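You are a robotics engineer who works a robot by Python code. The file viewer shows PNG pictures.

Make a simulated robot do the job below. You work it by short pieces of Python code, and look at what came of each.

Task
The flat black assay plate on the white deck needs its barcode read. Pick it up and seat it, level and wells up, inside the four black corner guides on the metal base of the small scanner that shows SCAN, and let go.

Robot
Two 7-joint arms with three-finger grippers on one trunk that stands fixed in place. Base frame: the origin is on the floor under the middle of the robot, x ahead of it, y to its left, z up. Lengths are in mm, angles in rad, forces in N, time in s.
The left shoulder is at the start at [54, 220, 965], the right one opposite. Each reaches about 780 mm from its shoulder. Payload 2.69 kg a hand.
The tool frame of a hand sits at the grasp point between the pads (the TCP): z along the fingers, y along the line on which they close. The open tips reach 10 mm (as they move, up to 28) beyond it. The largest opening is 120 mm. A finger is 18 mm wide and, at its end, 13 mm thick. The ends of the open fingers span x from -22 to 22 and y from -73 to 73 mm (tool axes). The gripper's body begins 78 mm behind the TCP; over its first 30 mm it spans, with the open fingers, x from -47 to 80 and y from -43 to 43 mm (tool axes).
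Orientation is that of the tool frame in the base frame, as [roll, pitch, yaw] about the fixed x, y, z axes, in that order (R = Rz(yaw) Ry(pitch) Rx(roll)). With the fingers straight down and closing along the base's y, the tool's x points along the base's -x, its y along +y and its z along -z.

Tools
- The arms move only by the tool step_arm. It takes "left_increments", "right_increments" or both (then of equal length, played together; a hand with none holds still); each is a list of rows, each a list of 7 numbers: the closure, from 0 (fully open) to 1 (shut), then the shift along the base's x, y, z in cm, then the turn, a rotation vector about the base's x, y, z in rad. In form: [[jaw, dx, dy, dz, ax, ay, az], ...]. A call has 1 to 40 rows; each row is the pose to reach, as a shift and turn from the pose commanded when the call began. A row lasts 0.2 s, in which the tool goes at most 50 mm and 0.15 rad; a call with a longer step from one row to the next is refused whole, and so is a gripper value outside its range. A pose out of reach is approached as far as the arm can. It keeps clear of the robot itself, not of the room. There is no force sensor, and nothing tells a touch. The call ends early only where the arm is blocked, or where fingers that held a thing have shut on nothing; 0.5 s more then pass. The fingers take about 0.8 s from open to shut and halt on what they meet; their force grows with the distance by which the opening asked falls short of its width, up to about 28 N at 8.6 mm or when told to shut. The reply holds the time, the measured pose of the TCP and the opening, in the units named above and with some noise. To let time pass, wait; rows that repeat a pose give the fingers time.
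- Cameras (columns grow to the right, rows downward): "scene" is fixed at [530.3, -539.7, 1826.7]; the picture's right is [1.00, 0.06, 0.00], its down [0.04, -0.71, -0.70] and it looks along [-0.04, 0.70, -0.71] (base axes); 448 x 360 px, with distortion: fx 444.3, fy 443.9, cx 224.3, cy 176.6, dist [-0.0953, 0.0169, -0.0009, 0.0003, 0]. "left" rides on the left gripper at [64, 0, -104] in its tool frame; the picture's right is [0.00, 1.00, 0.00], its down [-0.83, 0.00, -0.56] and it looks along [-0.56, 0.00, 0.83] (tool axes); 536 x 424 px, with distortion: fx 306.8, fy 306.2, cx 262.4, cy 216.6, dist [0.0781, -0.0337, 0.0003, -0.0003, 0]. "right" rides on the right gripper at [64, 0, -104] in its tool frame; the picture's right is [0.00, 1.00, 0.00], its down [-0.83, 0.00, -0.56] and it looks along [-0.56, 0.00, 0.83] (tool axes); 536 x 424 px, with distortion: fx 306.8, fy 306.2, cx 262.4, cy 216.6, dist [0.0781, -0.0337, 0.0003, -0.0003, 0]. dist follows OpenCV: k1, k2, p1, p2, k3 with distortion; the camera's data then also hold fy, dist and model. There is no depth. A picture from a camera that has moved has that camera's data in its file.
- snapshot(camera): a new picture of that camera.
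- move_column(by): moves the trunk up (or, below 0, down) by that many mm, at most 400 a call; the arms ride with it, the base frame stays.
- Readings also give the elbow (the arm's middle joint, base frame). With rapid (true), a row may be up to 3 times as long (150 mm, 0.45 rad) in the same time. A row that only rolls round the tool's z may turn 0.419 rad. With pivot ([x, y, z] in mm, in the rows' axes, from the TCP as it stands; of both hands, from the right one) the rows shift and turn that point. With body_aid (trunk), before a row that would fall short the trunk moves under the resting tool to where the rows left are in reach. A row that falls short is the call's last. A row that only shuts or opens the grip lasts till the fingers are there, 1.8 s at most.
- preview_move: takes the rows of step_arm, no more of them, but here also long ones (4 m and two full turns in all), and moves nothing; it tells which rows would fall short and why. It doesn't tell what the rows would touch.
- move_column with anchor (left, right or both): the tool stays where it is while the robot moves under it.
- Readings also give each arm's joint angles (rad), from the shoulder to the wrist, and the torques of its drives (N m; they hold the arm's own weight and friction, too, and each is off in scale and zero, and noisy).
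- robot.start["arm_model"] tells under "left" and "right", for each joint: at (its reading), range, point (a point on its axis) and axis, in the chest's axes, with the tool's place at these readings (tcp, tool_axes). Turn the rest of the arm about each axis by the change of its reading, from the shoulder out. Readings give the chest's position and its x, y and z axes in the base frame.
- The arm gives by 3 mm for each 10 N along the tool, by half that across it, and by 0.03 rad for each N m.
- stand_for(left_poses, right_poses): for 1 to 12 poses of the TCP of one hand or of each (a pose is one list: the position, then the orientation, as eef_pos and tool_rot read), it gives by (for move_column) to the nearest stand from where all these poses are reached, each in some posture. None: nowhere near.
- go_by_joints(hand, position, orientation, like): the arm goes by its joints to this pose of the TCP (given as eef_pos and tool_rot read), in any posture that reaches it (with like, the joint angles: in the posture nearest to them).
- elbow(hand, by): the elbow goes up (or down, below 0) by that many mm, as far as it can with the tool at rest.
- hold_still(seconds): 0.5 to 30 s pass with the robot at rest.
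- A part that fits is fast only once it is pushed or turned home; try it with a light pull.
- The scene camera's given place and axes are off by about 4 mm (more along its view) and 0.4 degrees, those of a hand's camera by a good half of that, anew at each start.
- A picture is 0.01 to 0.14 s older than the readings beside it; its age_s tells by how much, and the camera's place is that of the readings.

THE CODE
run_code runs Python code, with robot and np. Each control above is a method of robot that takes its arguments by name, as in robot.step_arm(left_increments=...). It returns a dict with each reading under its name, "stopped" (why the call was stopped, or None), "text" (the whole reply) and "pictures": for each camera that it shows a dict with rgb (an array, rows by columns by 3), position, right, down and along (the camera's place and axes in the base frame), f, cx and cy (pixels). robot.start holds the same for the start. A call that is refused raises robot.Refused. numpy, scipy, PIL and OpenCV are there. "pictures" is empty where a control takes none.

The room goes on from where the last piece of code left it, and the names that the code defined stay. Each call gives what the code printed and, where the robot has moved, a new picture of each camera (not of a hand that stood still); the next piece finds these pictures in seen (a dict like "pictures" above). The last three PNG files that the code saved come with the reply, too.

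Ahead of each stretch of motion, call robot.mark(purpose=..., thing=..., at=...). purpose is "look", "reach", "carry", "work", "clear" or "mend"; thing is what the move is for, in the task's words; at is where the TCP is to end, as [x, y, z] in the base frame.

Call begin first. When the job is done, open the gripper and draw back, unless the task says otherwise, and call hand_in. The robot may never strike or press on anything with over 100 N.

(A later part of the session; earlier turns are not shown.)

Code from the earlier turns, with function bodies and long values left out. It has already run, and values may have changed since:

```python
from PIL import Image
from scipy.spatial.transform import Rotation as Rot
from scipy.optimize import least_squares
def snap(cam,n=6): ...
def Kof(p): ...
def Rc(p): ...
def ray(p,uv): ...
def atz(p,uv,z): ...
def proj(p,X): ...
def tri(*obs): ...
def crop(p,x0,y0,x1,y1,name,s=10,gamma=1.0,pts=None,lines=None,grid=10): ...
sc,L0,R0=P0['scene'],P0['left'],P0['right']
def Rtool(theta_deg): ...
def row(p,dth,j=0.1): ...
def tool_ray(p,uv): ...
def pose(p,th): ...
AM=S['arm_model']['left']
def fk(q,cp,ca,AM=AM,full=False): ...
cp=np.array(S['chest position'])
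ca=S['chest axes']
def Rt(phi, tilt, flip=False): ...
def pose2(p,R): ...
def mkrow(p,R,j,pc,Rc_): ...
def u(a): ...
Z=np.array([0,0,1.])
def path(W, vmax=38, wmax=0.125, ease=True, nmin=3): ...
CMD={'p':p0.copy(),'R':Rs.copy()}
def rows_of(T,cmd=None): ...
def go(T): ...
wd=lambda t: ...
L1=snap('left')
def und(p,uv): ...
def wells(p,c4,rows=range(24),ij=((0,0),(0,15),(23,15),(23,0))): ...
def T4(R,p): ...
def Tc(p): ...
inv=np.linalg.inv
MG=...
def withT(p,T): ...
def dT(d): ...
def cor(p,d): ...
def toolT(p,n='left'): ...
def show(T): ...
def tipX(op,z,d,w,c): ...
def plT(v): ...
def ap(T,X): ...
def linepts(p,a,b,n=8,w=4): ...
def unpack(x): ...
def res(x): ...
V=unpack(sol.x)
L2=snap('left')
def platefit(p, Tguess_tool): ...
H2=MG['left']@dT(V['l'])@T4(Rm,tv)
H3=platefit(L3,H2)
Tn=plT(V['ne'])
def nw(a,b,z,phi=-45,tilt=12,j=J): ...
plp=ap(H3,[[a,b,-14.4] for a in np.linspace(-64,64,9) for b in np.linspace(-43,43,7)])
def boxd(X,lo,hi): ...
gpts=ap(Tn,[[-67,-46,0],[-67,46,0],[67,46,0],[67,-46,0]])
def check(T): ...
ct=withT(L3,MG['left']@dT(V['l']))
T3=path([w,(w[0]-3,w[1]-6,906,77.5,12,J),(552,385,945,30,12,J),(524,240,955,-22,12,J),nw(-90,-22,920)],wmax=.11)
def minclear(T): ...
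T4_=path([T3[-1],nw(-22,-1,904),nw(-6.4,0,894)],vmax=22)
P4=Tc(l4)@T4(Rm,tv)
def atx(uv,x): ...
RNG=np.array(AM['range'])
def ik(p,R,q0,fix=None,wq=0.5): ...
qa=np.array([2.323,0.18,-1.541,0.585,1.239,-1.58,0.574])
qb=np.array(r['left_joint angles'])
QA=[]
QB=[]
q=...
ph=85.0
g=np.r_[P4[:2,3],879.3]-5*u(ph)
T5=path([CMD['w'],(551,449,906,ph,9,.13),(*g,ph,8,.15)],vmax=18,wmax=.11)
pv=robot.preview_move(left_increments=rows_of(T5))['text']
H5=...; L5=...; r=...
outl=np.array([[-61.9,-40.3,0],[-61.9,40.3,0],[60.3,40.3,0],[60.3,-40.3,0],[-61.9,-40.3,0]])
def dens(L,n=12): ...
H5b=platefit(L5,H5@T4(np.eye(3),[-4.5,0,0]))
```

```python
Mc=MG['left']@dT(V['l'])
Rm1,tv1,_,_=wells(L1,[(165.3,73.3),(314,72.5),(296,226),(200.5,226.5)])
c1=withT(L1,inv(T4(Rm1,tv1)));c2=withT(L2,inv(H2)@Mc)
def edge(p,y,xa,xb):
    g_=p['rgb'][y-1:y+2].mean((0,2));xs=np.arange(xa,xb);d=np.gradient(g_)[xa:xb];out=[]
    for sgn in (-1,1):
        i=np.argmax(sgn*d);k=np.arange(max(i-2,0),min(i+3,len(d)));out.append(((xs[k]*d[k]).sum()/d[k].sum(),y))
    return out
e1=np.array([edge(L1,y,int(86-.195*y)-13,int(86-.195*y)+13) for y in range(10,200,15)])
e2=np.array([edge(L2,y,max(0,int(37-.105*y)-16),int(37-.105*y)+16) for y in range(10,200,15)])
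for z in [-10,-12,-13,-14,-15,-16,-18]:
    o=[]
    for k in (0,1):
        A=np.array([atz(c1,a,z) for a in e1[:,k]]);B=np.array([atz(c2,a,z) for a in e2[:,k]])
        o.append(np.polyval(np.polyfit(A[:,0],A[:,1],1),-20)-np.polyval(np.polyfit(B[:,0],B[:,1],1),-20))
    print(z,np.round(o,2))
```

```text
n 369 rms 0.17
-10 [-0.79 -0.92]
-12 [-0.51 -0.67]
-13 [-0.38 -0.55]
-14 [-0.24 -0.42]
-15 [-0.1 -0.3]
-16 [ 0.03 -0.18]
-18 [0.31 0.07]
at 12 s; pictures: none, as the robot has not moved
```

```python
J=0.333
w=CMD['w'].copy();w[2]-=1.7;w1=w.copy();w1[5]=.22;w[5]=J
r=go([w1,w])
L6=snap('left');H6=platefit(L6,H5b)
print('tool',show(toolT(L6)),'tool in plate',show(inv(H6)));print(ap(inv(H6),tipX(82,23.7,.6,9.2,13)).round(1))
```

```text
None time: 12.3
left_eef_pos: [551.8, 456.5, 876.8]
left_tool_rot: [3.138, 0.14, -1.657]
left_grip_width: 82.9
left_joint angles: [2.58, 0.51, 0.414, 0.583, -0.745, -1.524, 1.272]
left_joint torques: [15.31, -3.9, 1.44, -4.37, -0.22, -0.16, -0.11]
left_elbow: [288.9, 353.4, 1074.5]
right_eef_pos: [343.1, -4.1, 1085.4]
right_tool_rot: [-3.14, 0.001, 3.141]
right_grip_width: 120.0
right_joint angles: [2.96, 0.115, 1.489, 1.183, -0.712, -1.911, 1.187]
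right_joint torques: [10.26, 3.47, 3.55, -4.07, 0.07, 0.06, -0.05]
right_elbow: [234.0, -227.1, 1195.3]
left joints allow a turn about the tool's z of: [4.363, -1.745]
trunk travel left (down, up): [-337.0, 101.0]
chest position: [36.3, 0.7, 974.4]
chest axes: [[0.8891, 0.0, -0.4577], [0.0, 1.0, 0.0], [0.4577, 0.0, 0.8891]]
n 349 rms 0.18
tool (array([551.4, 455.5, 877.9]), array([179.98,   7.83, -94.79])) tool in plate (array([-5.6,  0.4, 13. ]), array([179.58,   7.82, 179.53]))
[[-11.7 -41.  -12. ]
 [  6.5 -41.1  -9.5]
 [-24.   42.3 -13.2]
 [ -5.8  42.2 -10.7]
 [  1.7  42.1  -9.7]
 [ 20.   41.9  -7.1]]
at 12 s; pictures: scene, left
```

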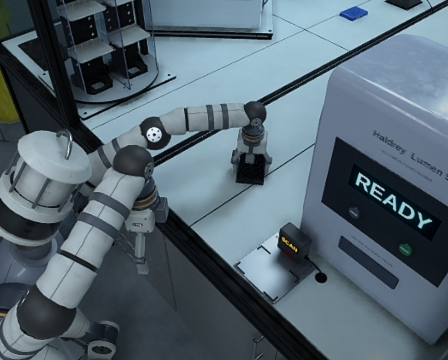

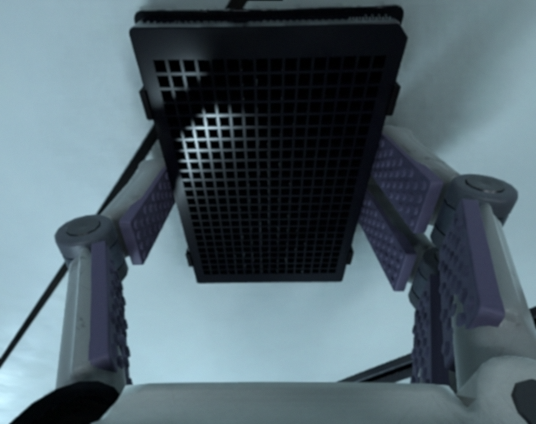

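```python
w=CMD['w'].copy();a=w.copy();a[2]+=3;b=w.copy();b[2]+=8;b[1]-=1
robot.mark(purpose="mend",thing="flat black assay plate",at=[float(x) for x in b[:3]])
r=go([a,b])
H7=platefit(r['pictures']['left'],H6) if 'left' in r['pictures'] else platefit(snap('left',1),H6)
print('tool in plate',show(inv(H7)))
rr=robot.hold_still(seconds=1.0);print(rr['time'],rr['left_grip_width'])
L8=snap('left',2);H8=platefit(L8,H7)
print('tool in plate',show(inv(H8)),inv(H7)[:3,3],inv(H8)[:3,3])
```

```text
None time: 13.2
left_eef_pos: [551.2, 455.4, 885.4]
left_tool_rot: [3.14, 0.14, -1.657]
left_grip_width: 82.9
left_joint angles: [2.59, 0.503, 0.412, 0.571, -0.742, -1.543, 1.271]
left_joint torques: [16.26, -3.88, 1.56, -4.67, -0.26, -0.05, -0.1]
left_elbow: [288.8, 349.9, 1079.1]
right_eef_pos: [343.2, -4.0, 1085.4]
right_tool_rot: [-3.14, 0.001, 3.141]
right_grip_width: 120.0
right_joint angles: [2.96, 0.115, 1.489, 1.183, -0.712, -1.913, 1.187]
right_joint torques: [10.38, 3.83, 3.59, -4.1, 0.01, 0.1, -0.04]
right_elbow: [234.0, -227.1, 1195.3]
left joints allow a turn about the tool's z of: [4.363, -1.745]
trunk travel left (down, up): [-337.0, 101.0]
chest position: [36.3, 0.8, 974.4]
chest axes: [[0.8891, -0.0001, -0.4578], [0.0, 1.0, -0.0001], [0.4578, 0.0001, 0.8891]]
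n 354 rms 0.21
tool in plate (array([-5.5,  0.3, 13. ]), array([179.59,   7.86, 179.53]))
14.2 82.9
n 353 rms 0.2
tool in plate (array([-5.5,  0.3, 13. ]), array([179.59,   7.87, 179.53])) [-5.54621426  0.2990236  12.99672387] [-5.53765719  0.29546528 12.99178765]
at 14 s; pictures: scene, left
```

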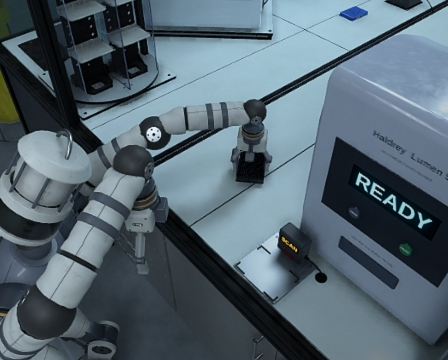

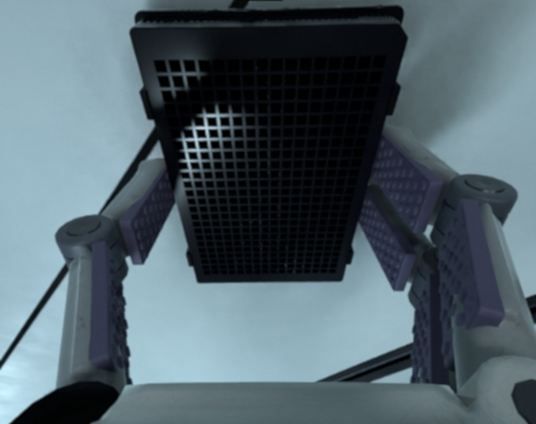

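```python
plp=ap(H8,[[a,b,-14.4] for a in np.linspace(-64,64,17) for b in np.linspace(-43,43,11)])
w=CMD['w']
T6=path([w,(549,446,906,83,8,J),(543,360,932,35,8,J),(518,240,938,-22,8,J),nw(-90,-22,916,tilt=8,j=J)],vmax=26,wmax=.09)
T7=path([T6[-1],nw(-24,-1,902,tilt=8,j=J),nw(-5.5,0,891,tilt=8,j=J)],vmax=20)
print(len(T6),minclear(T6),minclear(T7))
q=np.array(r['left_joint angles'])
for t in np.vstack([T6,T7]):
    q,e=ik(t[:3],Rt(t[3],t[4]),q);print(t[:4].round(),wd(t),q.round(2),round(e,1))
print(robot.preview_move(left_increments=rows_of(np.vstack([T6,T7])[:40]))['text'])
```

```text
28 (np.float64(25.31283326794736), np.float64(65.02042377761671)) (np.float64(12.96292638873554), np.float64(72.96292638873554))
[551. 452. 894.  84.] 553 [ 2.6   0.5   0.41  0.57 -0.74 -1.56  1.26] 0.0
[549. 444. 907.  82.] 551 [ 2.65  0.49  0.42  0.6  -0.75 -1.57  1.24] 0.0
[547. 430. 915.  77.] 545 [ 2.7   0.5   0.42  0.7  -0.76 -1.55  1.21] 0.0
[547. 420. 920.  72.] 540 [ 2.74  0.5   0.43  0.76 -0.78 -1.53  1.17] 0.0
[546. 411. 923.  67.] 536 [ 2.77  0.51  0.45  0.81 -0.79 -1.51  1.11] 0.0
[546. 403. 925.  62.] 532 [ 2.79  0.51  0.46  0.86 -0.8  -1.5   1.05] 0.0
[545. 395. 927.  57.] 529 [ 2.81  0.52  0.48  0.9  -0.81 -1.49  1.  ] 0.0
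[545. 387. 929.  52.] 525 [ 2.82  0.53  0.49  0.93 -0.82 -1.48  0.93] 0.0
[545. 379. 930.  46.] 522 [ 2.84  0.53  0.51  0.97 -0.82 -1.47  0.87] 0.0
[544. 371. 931.  41.] 518 [ 2.85  0.54  0.53  1.   -0.83 -1.46  0.81] 0.0
[543. 362. 932.  36.] 515 [ 2.86  0.54  0.54  1.03 -0.84 -1.45  0.75] 0.0
[542. 352. 933.  31.] 511 [ 2.87  0.55  0.56  1.06 -0.84 -1.44  0.69] 0.0
[540. 343. 934.  26.] 507 [ 2.88  0.55  0.58  1.1  -0.85 -1.43  0.64] 0.0
[538. 334. 934.  21.] 502 [ 2.89  0.56  0.6   1.13 -0.86 -1.43  0.58] 0.0
[535. 324. 935.  16.] 498 [ 2.9   0.57  0.62  1.17 -0.86 -1.42  0.52] 0.0
[532. 315. 936.  10.] 494 [ 2.91  0.57  0.64  1.2  -0.87 -1.42  0.46] 0.0
[529. 305. 936.   5.] 490 [ 2.91  0.58  0.66  1.23 -0.87 -1.41  0.4 ] 0.0
[526. 295. 937.   0.] 486 [ 2.92  0.58  0.68  1.26 -0.87 -1.41  0.34] 0.0
[523. 284. 937.  -5.] 482 [ 2.92  0.59  0.7   1.28 -0.87 -1.41  0.28] 0.0
[521. 272. 938. -10.] 480 [ 2.91  0.58  0.73  1.3  -0.87 -1.41  0.22] 0.0
[519. 259. 938. -15.] 477 [ 2.91  0.58  0.75  1.32 -0.87 -1.41  0.17] 0.0
[518. 245. 938. -21.] 476 [ 2.9   0.56  0.78  1.32 -0.86 -1.41  0.11] 0.0
[518. 227. 937. -26.] 476 [ 2.88  0.54  0.81  1.32 -0.86 -1.4   0.05] 0.0
[518. 206. 934. -31.] 476 [ 2.86  0.51  0.84  1.33 -0.85 -1.39  0.  ] 0.0
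[519. 182. 929. -36.] 476 [ 2.83  0.47  0.87  1.32 -0.84 -1.38 -0.04] 0.0
[520. 157. 922. -41.] 478 [ 2.8   0.42  0.9   1.31 -0.84 -1.37 -0.08] 0.0
[521. 140. 918. -44.] 480 [ 2.78  0.39  0.92  1.3  -0.83 -1.36 -0.11] 0.0
[522. 132. 916. -45.] 481 [ 2.77  0.37  0.93  1.29 -0.83 -1.36 -0.12] 0.0
[528. 130. 916. -45.] 487 [ 2.75  0.35  0.93  1.25 -0.83 -1.36 -0.13] 0.0
[539. 125. 915. -45.] 498 [ 2.72  0.32  0.94  1.17 -0.82 -1.38 -0.16] 0.0
[556. 117. 912. -45.] 513 [ 2.67  0.26  0.95  1.04 -0.82 -1.41 -0.2 ] 0.0
[571. 108. 907. -45.] 528 [ 2.61  0.19  0.95  0.91 -0.81 -1.44 -0.25] 0.0
[586.  98. 901. -45.] 541 [ 2.55  0.11  0.96  0.75 -0.81 -1.47 -0.29] 0.0
[594.  91. 895. -45.] 549 [ 2.51  0.06  0.96  0.65 -0.8  -1.49 -0.32] 0.0
[597.  88. 891. -45.] 552 [ 2.48  0.03  0.96  0.59 -0.8  -1.5  -0.34] 0.0
every row is in reach
at 14 s; pictures: scene
```

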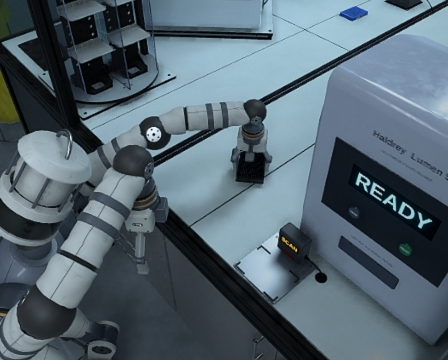

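```python
robot.mark(purpose="carry",thing="flat black assay plate",at=[float(a) for a in nw(-5.5,0,883)[:3]])
r=go(T6)
L9=snap('left');R9=snap('right');S9=snap('scene')
crop(L9,0,0,536,424,'a.png',3,0.6,grid=20,pts=proj(cor(L9,V['l']),gpts))
crop(R9,220,110,480,370,'b.png',5,0.7,grid=20)
if r['stopped'] is None:
    H9=platefit(L9,H8);print(show(inv(H9)),show(toolT(L9)),CMD['w'])
```

```text
None time: 20.2
left_eef_pos: [520.5, 130.9, 916.5]
left_tool_rot: [-3.138, 0.135, 2.36]
left_grip_width: 82.9
left_joint angles: [2.677, 0.417, 1.103, 1.283, -0.967, -1.443, -0.049]
left_joint torques: [15.93, 0.11, 4.85, -3.08, -0.17, 0.29, -0.07]
left_elbow: [286.5, 316.0, 1115.5]
right_eef_pos: [343.2, -4.0, 1085.3]
right_tool_rot: [-3.14, 0.001, 3.141]
right_grip_width: 120.0
right_joint angles: [2.962, 0.113, 1.489, 1.182, -0.712, -1.915, 1.187]
right_joint torques: [10.47, 4.16, 3.47, -4.01, 0.07, 0.1, -0.03]
right_elbow: [234.7, -226.1, 1195.5]
left joints allow a turn about the tool's z of: [2.967, -3.316]
trunk travel left (down, up): [-337.0, 101.0]
chest position: [35.9, 0.3, 974.9]
chest axes: [[0.8885, -0.0001, -0.4589], [0.0, 1.0, -0.0001], [0.4589, 0.0001, 0.8885]]
n 365 rms 0.21
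(array([-5.7,  0.4, 13.2]), array([179.72,   7.82, 179.55])) (array([520.7, 131.2, 916. ]), array([-179.71,    7.65,  135.44])) [522.08874661 131.89030805 916.         -45.           8.           0.333     ]
at 20 s; pictures: scene, left, a.png, b.png
```

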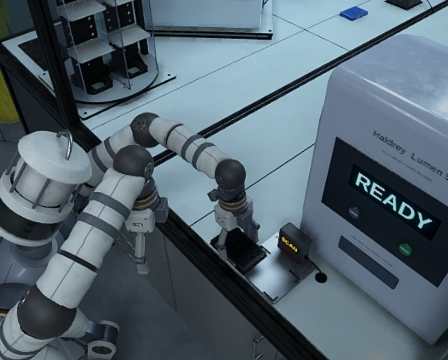

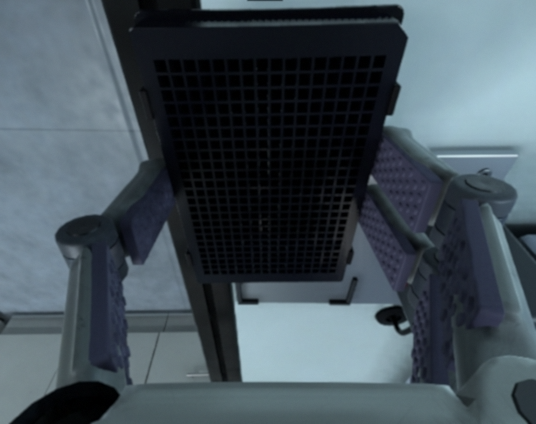

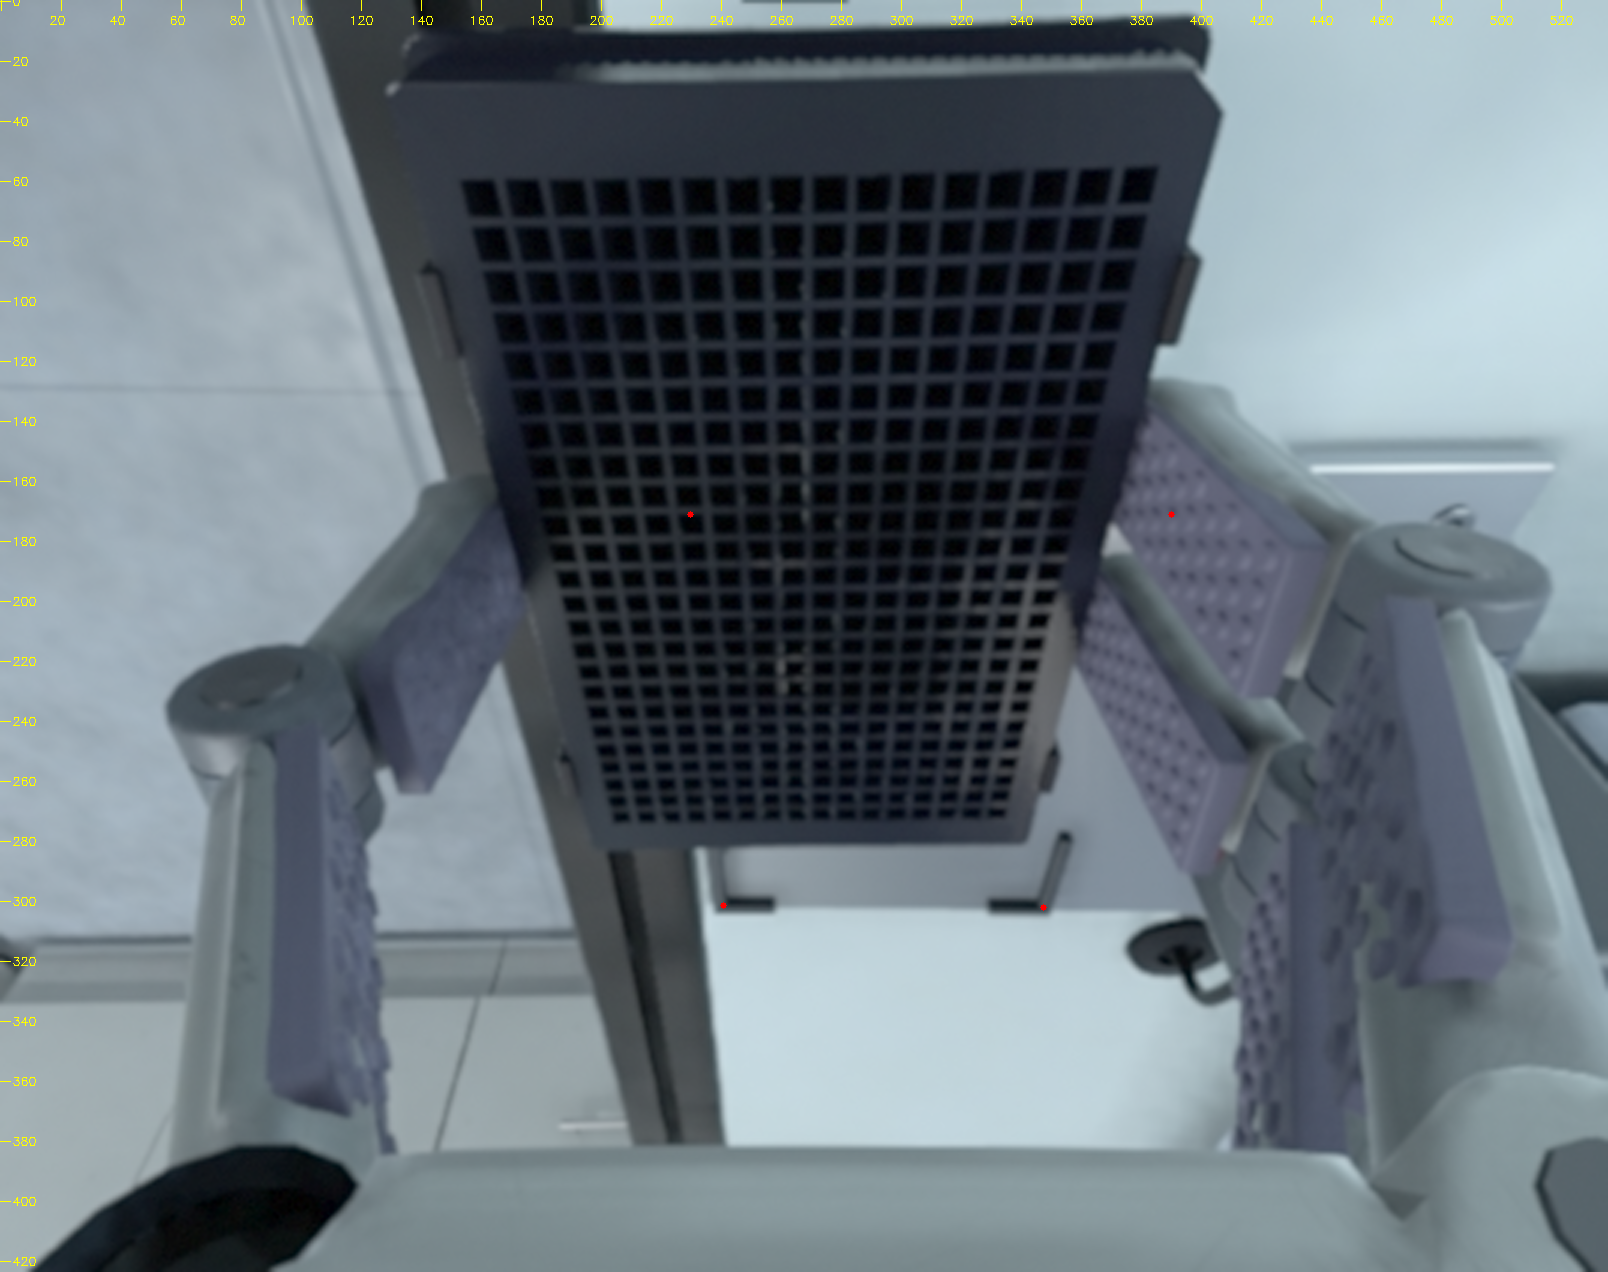

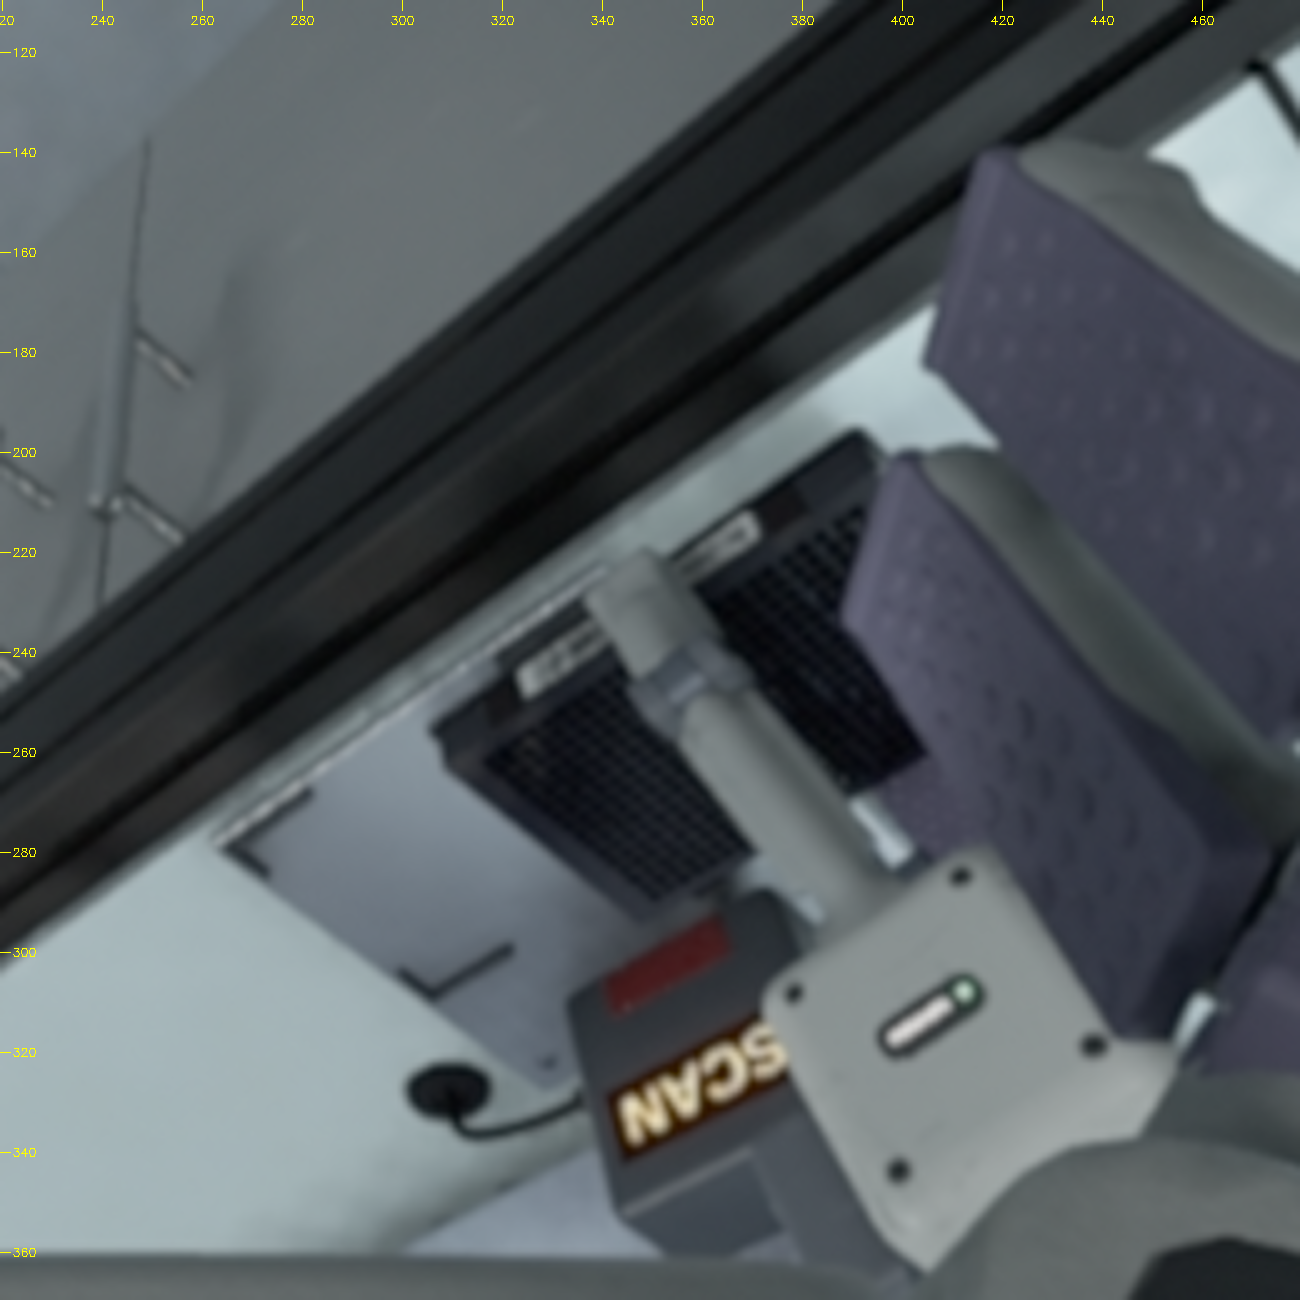

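```python
crop(R9,295,185,405,275,'t1.png',8,.7);crop(L0,245,195,355,285,'t2.png',8,.7)
im=Image.new('RGB',(1760,720));im.paste(Image.open('t1.png'),(0,0));im.paste(Image.open('t2.png'),(880,0));im.save('a.png')
crop(L9,225,265,370,315,'b.png',11,.8)
crop(S9,190,150,340,320,'c.png',6,.7)
```

```text
at 20 s; pictures: a.png, b.png, c.png
```

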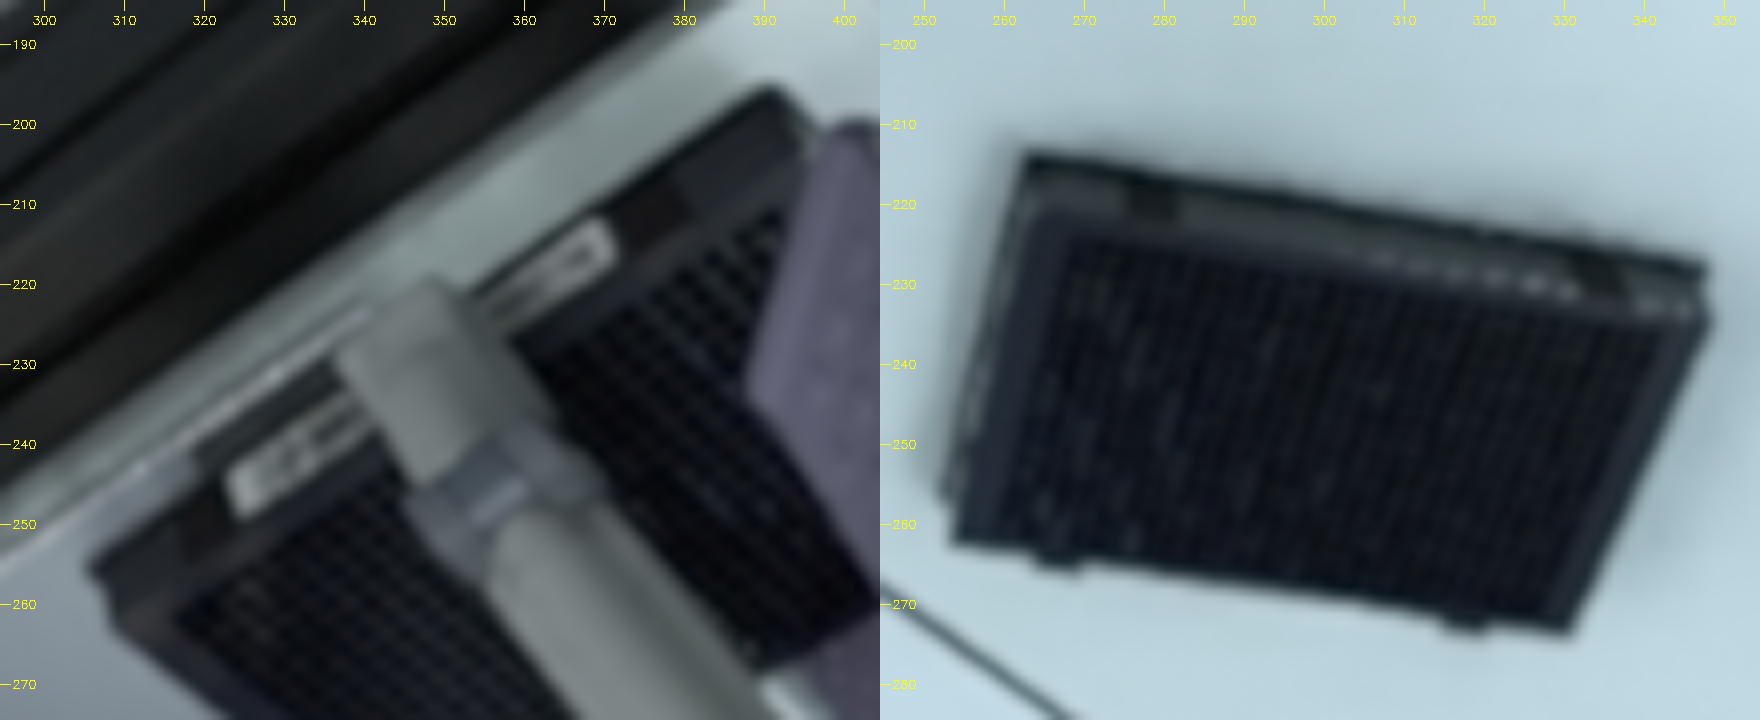

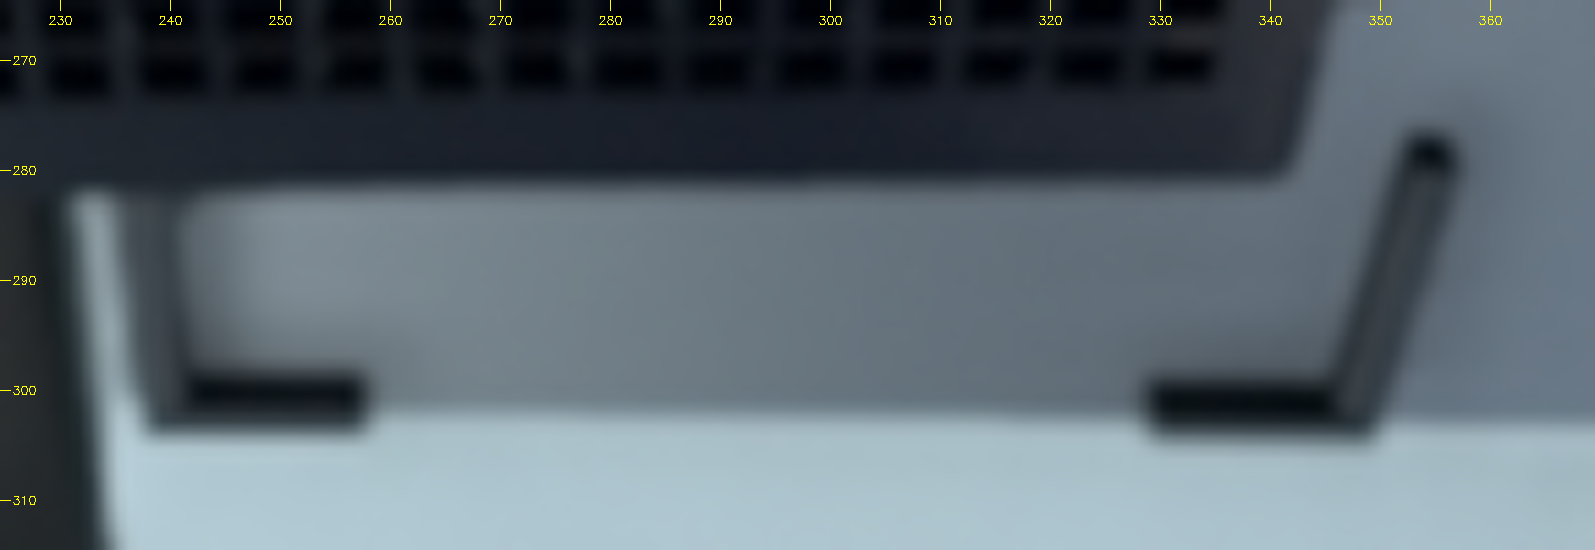

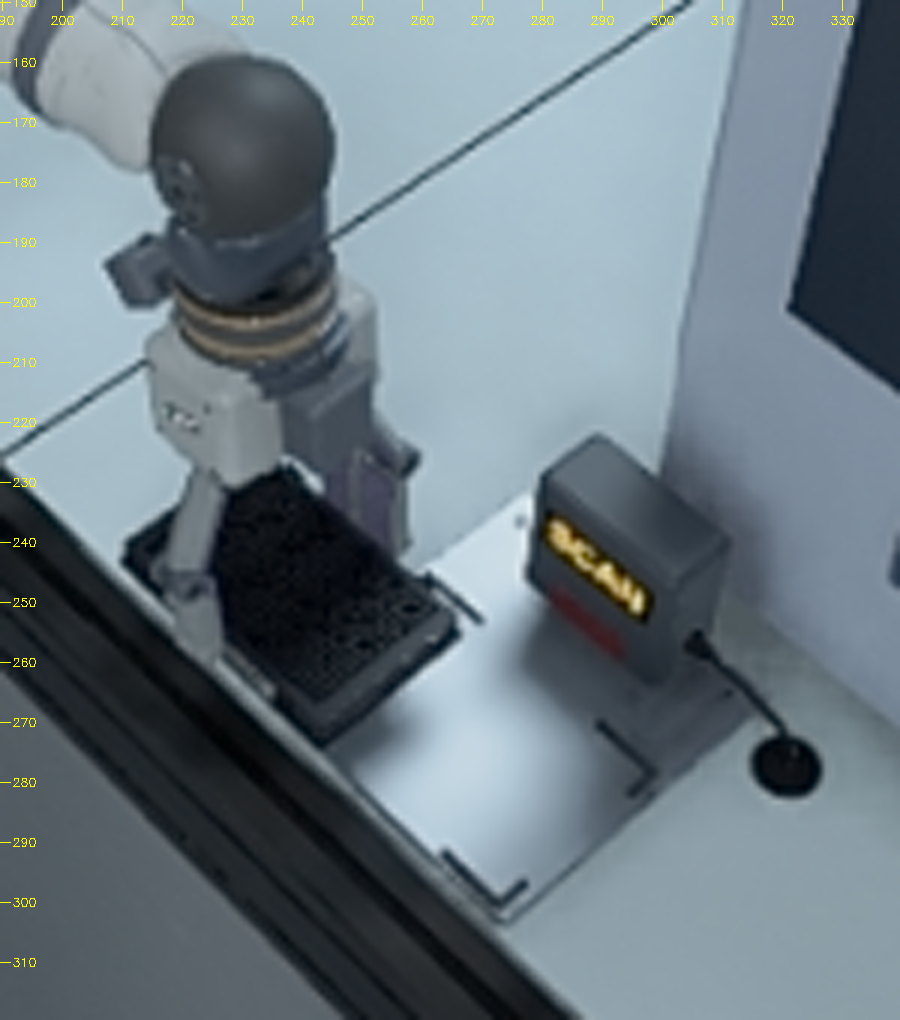

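```python
l9=cor(L9,V['l'])
for uv,z in [((241.8,298.5),855),((345.3,299),855),((237.6,304),858),((349.8,304.8),858),((352,276.3),855),((357.3,280),858),((300,302),855),((436,155.5),855),((517,155),855)]: print(uv,ap(inv(Tn),atz(l9,uv,z)).round(1))
print('same grip:',robot.preview_move(left_increments=rows_of([nw(-90,-22,925,45,8,J),nw(5.7,0,884,135,8,J)]))['text'])
C0=np.array([530.,265.,0]);phs=45
def at(c,ph,uu,z,tilt,j): X=np.array(c)+uu*u(ph);return (X[0],X[1],z,ph,tilt,j)
w=CMD['w']
Ta=path([w,(516,200,918,-8,8,J),at(C0,phs-3,-5.7,900,8,J),at(C0,phs,-5.7,877.4,8,J)],vmax=16,wmax=.095)
Tb=path([Ta[-1],at(C0,phs,5.5,877.4,-8,J)],wmax=.11)
N0=np.r_[V['ne'][:2],0]
Tc_=path([Tb[-1],at(C0,phs+2,5.5,900,-8,J),(525,175,920,105,-8,J),nw(-70,-14,914,133,-8,J),nw(-20,-1,901,135,-8,J),at(N0,135,5.5,891,-8,J)],vmax=20,wmax=.095)
print(len(Ta),len(Tb),len(Tc_),minclear(Ta))
Hn=inv(T4(Rt(0,-8),[5.5,0,13]));plp_old=plp;plp=ap(Hn,[[a,b,-14.4] for a in np.linspace(-64,64,17) for b in np.linspace(-43,43,11)])
print(minclear(Tc_),minclear(Tc_[:-6]));plp=plp_old
q=np.array(r['left_joint angles']);TT=np.vstack([Ta,Tb,Tc_])
for i,t in enumerate(TT):
    q,e=ik(t[:3],Rt(t[3],t[4]),q)
    if i%2==1 or i==len(TT)-1:print(t[:5].round(),wd(t),q.round(2),round(e,1),fk(q,cp,ca,full=True)[2][3].round())
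def rows_unwrapped(T):
    rows=rows_of(T);prev=np.zeros(3)
    for rw in rows:
        v=np.array(rw[4:]);n=np.linalg.norm(v)
        if n>1e-6:
            alt=v*(n-2*np.pi)/n
            if np.linalg.norm(alt-prev)<np.linalg.norm(v-prev): v=alt
        rw[4:]=map(float,v);prev=v
    return rows
idx=np.unique(np.linspace(0,len(TT)-1,40).round().astype(int))
print(robot.preview_move(left_increments=rows_unwrapped(TT[idx]))['text'])
```

```text
(241.8, 298.5) [[ 65.4 -45.1  -1.8]]
(345.3, 299) [[65.1 44.2 -1.8]]
(237.6, 304) [[ 69.2 -48.7   1.2]]
(349.8, 304.8) [[69.2 48.1  1.2]]
(352, 276.3) [[33.5 44.  -1.8]]
(357.3, 280) [[34.2 47.6  1.2]]
(300, 302) [[70.4  5.7 -1.8]]
(436, 155.5) [[-75.7  68.8  -1.8]]
(517, 155) [[-75.5 111.5  -1.8]]
same grip: left hand would fall short: row 2 (row 2: the arm is stretched; short by 44.0 mm and 0.663 rad; no clear posture reaches the last pose from here; it does with the tool turned by [0.0, -0.524, -0.052] rad about the base axes; with body_aid the robot looks for a place from which the rows are in reach)
20 5 23 (np.float64(26.363416676513385), np.float64(64.92649914795625))
(np.float64(12.980520851577303), np.float64(72.9805208515773)) (np.float64(34.64714807069433), np.float64(74.48182863960919))
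[520. 143. 917. -40.   8.] 477 [ 2.7   0.45  1.08  1.32 -0.98 -1.43  0.03] 0.0 [ 280.  323. 1120.]
[518. 164. 918. -29.   8.] 470 [ 2.74  0.49  1.03  1.36 -0.98 -1.42  0.19] 0.0 [ 270.  334. 1124.]
[516. 183. 918. -19.   8.] 466 [ 2.77  0.52  0.99  1.39 -0.99 -1.41  0.35] 0.0 [ 263.  343. 1128.]
[516. 200. 918.  -8.   8.] 464 [ 2.8   0.54  0.94  1.4  -0.99 -1.4   0.51] 0.0 [ 257.  348. 1131.]
[517. 215. 917.   2.   8.] 464 [ 2.82  0.55  0.9   1.4  -0.99 -1.4   0.66] 0.0 [ 253.  351. 1134.]
[519. 230. 916.  13.   8.] 466 [ 2.83  0.55  0.86  1.39 -0.99 -1.4   0.81] 0.0 [ 251.  352. 1136.]
[522. 244. 913.  23.   8.] 469 [ 2.84  0.54  0.82  1.37 -0.99 -1.4   0.96] 0.0 [ 251.  351. 1137.]
[524. 256. 908.  34.   8.] 473 [ 2.84  0.53  0.77  1.35 -0.98 -1.4   1.11] 0.0 [ 252.  349. 1136.]
[526. 261. 893.  43.   8.] 473 [ 2.82  0.52  0.73  1.35 -0.97 -1.37  1.27] 0.0 [ 256.  346. 1134.]
[526. 261. 877.  45.   8.] 469 [ 2.81  0.52  0.72  1.37 -0.99 -1.34  1.31] 0.0 [ 259.  347. 1130.]
[529. 264. 877.  45.   3.] 487 [ 2.75  0.52  0.75  1.25 -0.91 -1.41  1.22] 0.0 [ 268.  347. 1118.]
[533. 268. 877.  45.  -6.] 517 [ 2.64  0.5   0.8   1.01 -0.81 -1.56  1.07] 0.0 [ 285.  340. 1097.]
[534. 269. 884.  45.  -8.] 524 [ 2.62  0.48  0.81  0.94 -0.78 -1.61  1.04] 0.0 [ 289.  336. 1094.]
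[533. 266. 906.  51.  -8.] 527 [ 2.66  0.47  0.81  0.91 -0.75 -1.64  1.14] 0.0 [ 286.  332. 1103.]
[531. 251. 912.  62.  -8.] 521 [ 2.7   0.46  0.79  0.97 -0.72 -1.6   1.36] 0.0 [ 281.  331. 1112.]
[529. 233. 916.  73.  -8.] 514 [ 2.74  0.45  0.77  1.04 -0.69 -1.55  1.59] 0.0 [ 276.  328. 1121.]
[527. 214. 918.  84.  -8.] 506 [ 2.77  0.43  0.74  1.1  -0.65 -1.48  1.82] 0.0 [ 272.  323. 1130.]
[526. 194. 920.  94.  -8.] 500 [ 2.81  0.4   0.71  1.16 -0.62 -1.42  2.04] 0.0 [ 268.  315. 1140.]
[525. 175. 920. 105.  -8.] 494 [ 2.84  0.36  0.68  1.2  -0.59 -1.36  2.26] 0.0 [ 266.  304. 1148.]
[527. 159. 919. 116.  -8.] 491 [ 2.86  0.31  0.65  1.22 -0.55 -1.31  2.46] 0.0 [ 265.  291. 1155.]
[532. 142. 917. 126.  -8.] 493 [ 2.86  0.25  0.62  1.21 -0.52 -1.28  2.66] 0.0 [ 267.  274. 1158.]
[551. 116. 912. 134.  -8.] 510 [ 2.8   0.14  0.61  1.08 -0.48 -1.29  2.78] 0.0 [ 282.  244. 1147.]
[585.  98. 902. 135.  -8.] 541 [ 2.64  0.03  0.62  0.76 -0.47 -1.39  2.74] 0.0 [ 309.  210. 1109.]
[597.  88. 891. 135.  -8.] 552 [ 2.55 -0.03  0.63  0.6  -0.47 -1.44  2.72] 0.0 [ 319.  192. 1086.]
every row is in reach
at 20 s; pictures: scene
```

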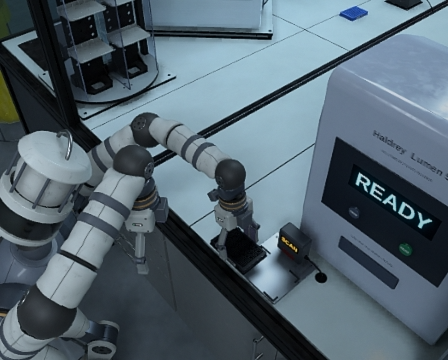

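```python
robot.mark(purpose="carry",thing="flat black assay plate",at=[float(a) for a in Ta[-1][:3]])
r=go(Ta)
L10=snap('left')
if r['stopped'] is None:
    H10=platefit(L10,H9);print(show(inv(H10)),show(toolT(L10)),show(toolT(L10)@H10),CMD['w'])
```

```text
None time: 24.7
left_eef_pos: [524.5, 260.5, 877.8]
left_tool_rot: [3.136, 0.139, -2.355]
left_grip_width: 82.9
left_joint angles: [2.806, 0.518, 0.726, 1.379, -0.988, -1.34, 1.319]
left_joint torques: [14.47, -2.33, 3.91, -3.91, -0.19, -0.04, -0.05]
left_elbow: [256.2, 348.5, 1131.1]
right_eef_pos: [343.2, -4.0, 1085.4]
right_tool_rot: [-3.14, 0.001, 3.141]
right_grip_width: 120.0
right_joint angles: [2.962, 0.115, 1.489, 1.183, -0.712, -1.913, 1.187]
right_joint torques: [10.3, 3.66, 3.46, -4.11, 0.04, 0.04, -0.03]
right_elbow: [236.0, -226.2, 1194.8]
left joints allow a turn about the tool's z of: [4.363, -1.92]
trunk travel left (down, up): [-337.0, 101.0]
chest position: [35.8, 0.2, 975.4]
chest axes: [[0.8889, 0.0, -0.4581], [0.0, 1.0, 0.0], [0.4581, 0.0, 0.8889]]
n 365 rms 0.23
(array([-5.3,  0.4, 12.8]), array([179.86,   7.91, 179.5 ])) (array([524.6, 259.5, 877.3]), array([ 179.94,    7.82, -134.82])) (array([528.7, 263. , 864.5]), array([-0.08,  0.09, 45.67])) [525.96949135 260.96949135 877.4         45.           8.           0.333     ]
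at 25 s; pictures: scene, left
```

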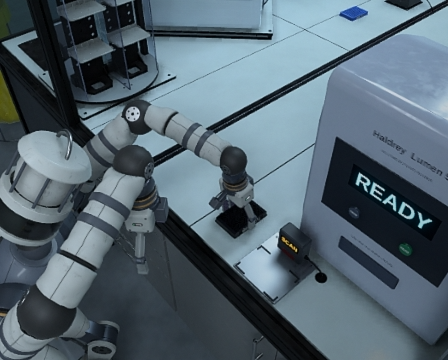

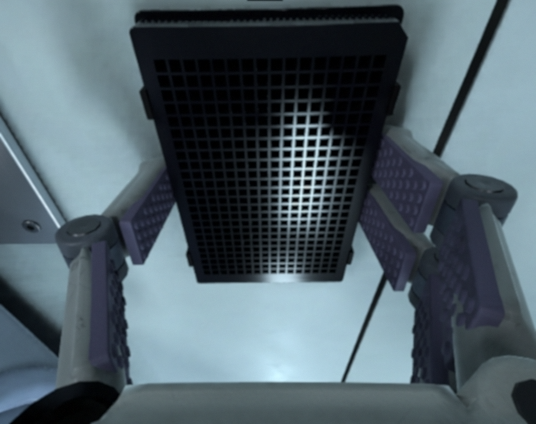

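```python
w=CMD['w'].copy();w[5]=.195
Tb=np.vstack([w,path([w,at(C0,45.4,5.2,877.6,-8,.195)],wmax=.11)])
robot.mark(purpose="reach",thing="flat black assay plate",at=[float(a) for a in Tb[-1][:3]])
r=go(Tb)
L11=snap('left')
def platefit2(p,Hg,r0_=4):
    ij=((r0_+1,0),(r0_+1,15),(23,15),(23,0))
    c4=proj(ct,ap(Hg,[[(i-11.5)*4.5,(j-7.5)*4.5,0] for i,j in ij]))
    Rm,tv,O,U=wells(p,c4,range(r0_,24),ij);return Mc@T4(Rm,tv)
H11=platefit2(L11,inv(toolT(L11))@toolT(L10)@H10)
print(show(inv(H11)),show(toolT(L11)@H11));print(ap(inv(H11),tipX(82,23.7,.6,9.2,13)).round(1))
crop(L11,0,0,536,424,'a.png',3,.5,grid=20,lines=[proj(ct,ap(H11,dens(outl)))])
```

```text
None time: 26.7
left_eef_pos: [531.8, 269.8, 876.5]
left_tool_rot: [3.14, -0.142, -2.352]
left_grip_width: 96.2
left_joint angles: [2.62, 0.487, 0.801, 0.967, -0.775, -1.585, 1.045]
left_joint torques: [16.76, -2.04, 3.49, -2.91, 0.02, -0.07, -0.02]
left_elbow: [284.5, 339.9, 1091.2]
right_eef_pos: [343.4, -4.1, 1085.4]
right_tool_rot: [-3.14, 0.001, 3.141]
right_grip_width: 120.0
right_joint angles: [2.962, 0.115, 1.489, 1.183, -0.712, -1.913, 1.187]
right_joint torques: [10.34, 3.29, 3.71, -4.36, 0.09, 0.04, -0.06]
right_elbow: [236.0, -226.2, 1194.8]
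left joints allow a turn about the tool's z of: [4.189, -2.618]
trunk travel left (down, up): [-337.0, 101.0]
chest position: [35.9, 0.2, 975.3]
chest axes: [[0.8888, 0.0, -0.4583], [0.0, 1.0, 0.0], [0.4583, 0.0, 0.8888]]
n 319 rms 0.2
(array([ 7. ,  0.9, 12.2]), array([179.91,  -8.32, 179.56])) (array([527.3, 263.1, 863.7]), array([ 0.02, -0.08, 45.77]))
[[ -5.8 -40.6 -10. ]
 [ 12.4 -40.7 -12.6]
 [-18.   42.7  -8. ]
 [  0.2  42.6 -10.6]
 [  7.7  42.5 -11.7]
 [ 25.9  42.4 -14.4]]
at 27 s; pictures: scene, left, a.png
```

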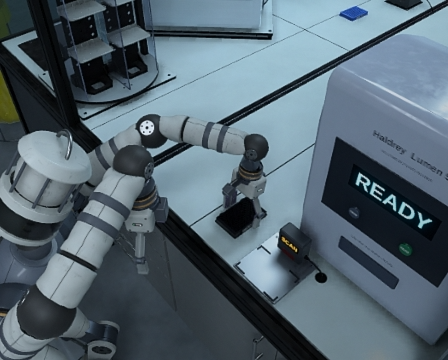

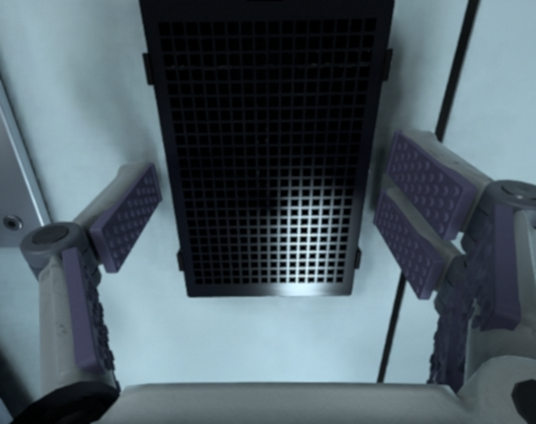

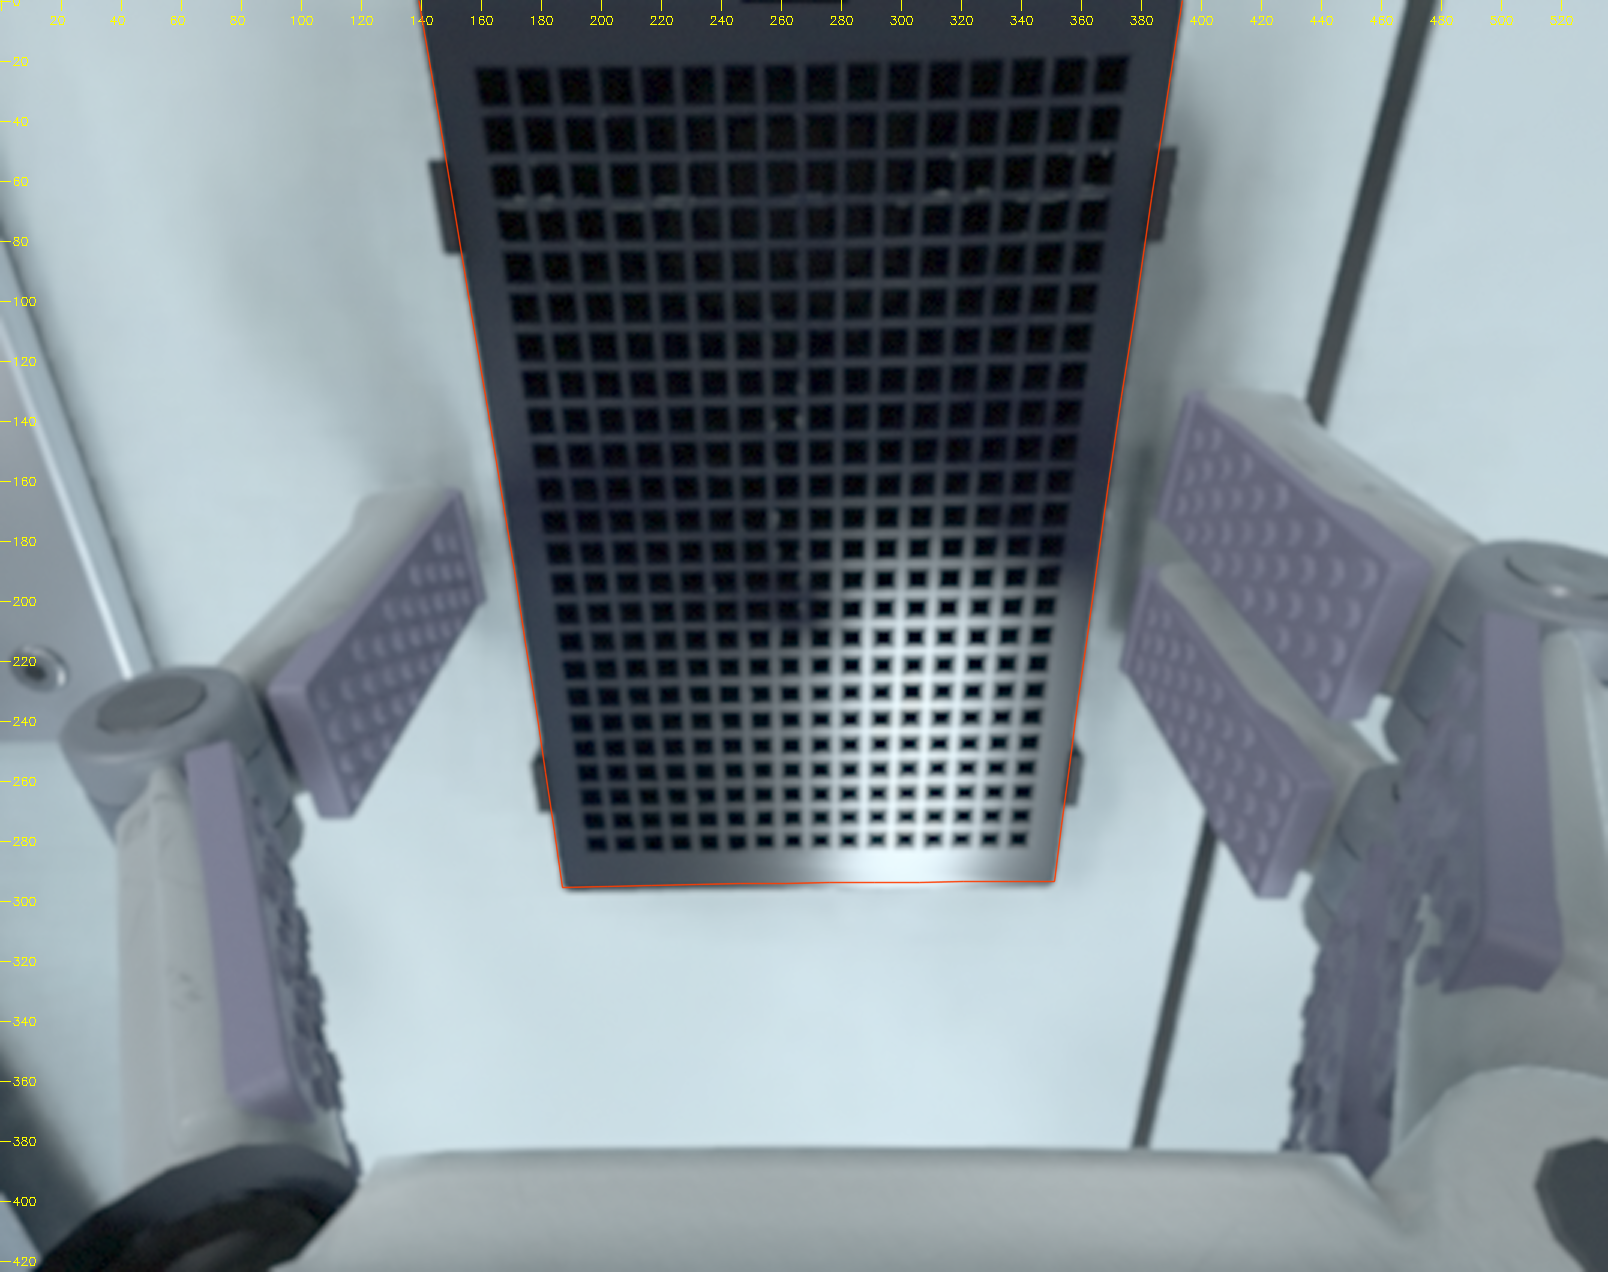

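```python
w=CMD['w'].copy();w[:3]+=1.0*Z-1.0*u(45)-0.6*u(135);w1=w.copy();w1[5]=.24;w[5]=J
r=go([w1,w])
L12=snap('left');H12=platefit2(L12,H11,0)
print(show(inv(H12)),show(toolT(L12)@H12));print(ap(inv(H12),tipX(82.9,23.4,.6,9.2,13)).round(1))
plp=ap(H12,[[a,b,-14.4] for a in np.linspace(-64,64,17) for b in np.linspace(-43,43,11)])
def target(H,a,b,zb,yaw=135.):
    # TCP waypoint that puts the plate's footprint centre at nest (a,b), its bottom at zb
    c=ap(Tn,[a,b,0])[0];Tp=plT([c[0],c[1],zb+14.4,yaw])@T4(np.eye(3),[0.4,0,0]);Tt=Tp@inv(H)
    e=Rot.from_matrix(Tt[:3,:3]).as_euler('xyz',degrees=True);return np.r_[Tt[:3,3],(e[2]+180)%360,e[1],J]
w=CMD['w'];tg=target(H12,0,0,864);tl=tg[4];print(tg)
T8=path([w,(w[0]-.5,w[1]-2,900,47,tl,J),(525,175,920,105,tl,J),nw(-70,-14,914,133,tl,J),nw(-20,-1,902,tg[3],tl,J),tg],vmax=17,wmax=.09)
print(len(T8),minclear(T8),robot.preview_move(left_increments=rows_of(T8))['text'])
```

```text
None time: 27.5
left_eef_pos: [531.3, 268.0, 877.9]
left_tool_rot: [3.139, -0.143, -2.343]
left_grip_width: 81.9
left_joint angles: [2.623, 0.485, 0.799, 0.969, -0.771, -1.585, 1.056]
left_joint torques: [15.73, -2.37, 3.68, -3.4, 0.1, -0.27, -0.09]
left_elbow: [287.8, 336.5, 1094.2]
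right_eef_pos: [343.2, -4.1, 1085.3]
right_tool_rot: [-3.14, 0.001, 3.141]
right_grip_width: 120.0
right_joint angles: [2.962, 0.115, 1.489, 1.183, -0.712, -1.913, 1.187]
right_joint torques: [10.59, 3.84, 3.53, -4.07, 0.02, 0.1, -0.04]
right_elbow: [236.0, -226.2, 1194.8]
left joints allow a turn about the tool's z of: [4.189, -2.618]
trunk travel left (down, up): [-337.0, 101.0]
chest position: [35.8, 0.2, 975.4]
chest axes: [[0.8889, 0.0, -0.4581], [0.0, 1.0, 0.0], [0.4581, 0.0, 0.8889]]
n 380 rms 0.21
(array([ 6.2,  0.2, 13.6]), array([ 179.8 ,   -8.38, -179.83])) (array([527.7, 263.2, 864. ]), array([-0.06, -0.19, 45.6 ]))
[[ -6.2 -41.8  -8.4]
 [ 12.  -41.8 -11. ]
 [-19.3  42.3  -6.2]
 [ -1.1  42.3  -8.9]
 [  6.4  42.3 -10. ]
 [ 24.6  42.4 -12.6]]
[596.52238508  88.37333463 891.99634748 135.16965992  -8.37721934   0.333     ]
25 (np.float64(13.149447515094948), np.float64(72.96578615468124)) every row is in reach
at 28 s; pictures: scene, left
```

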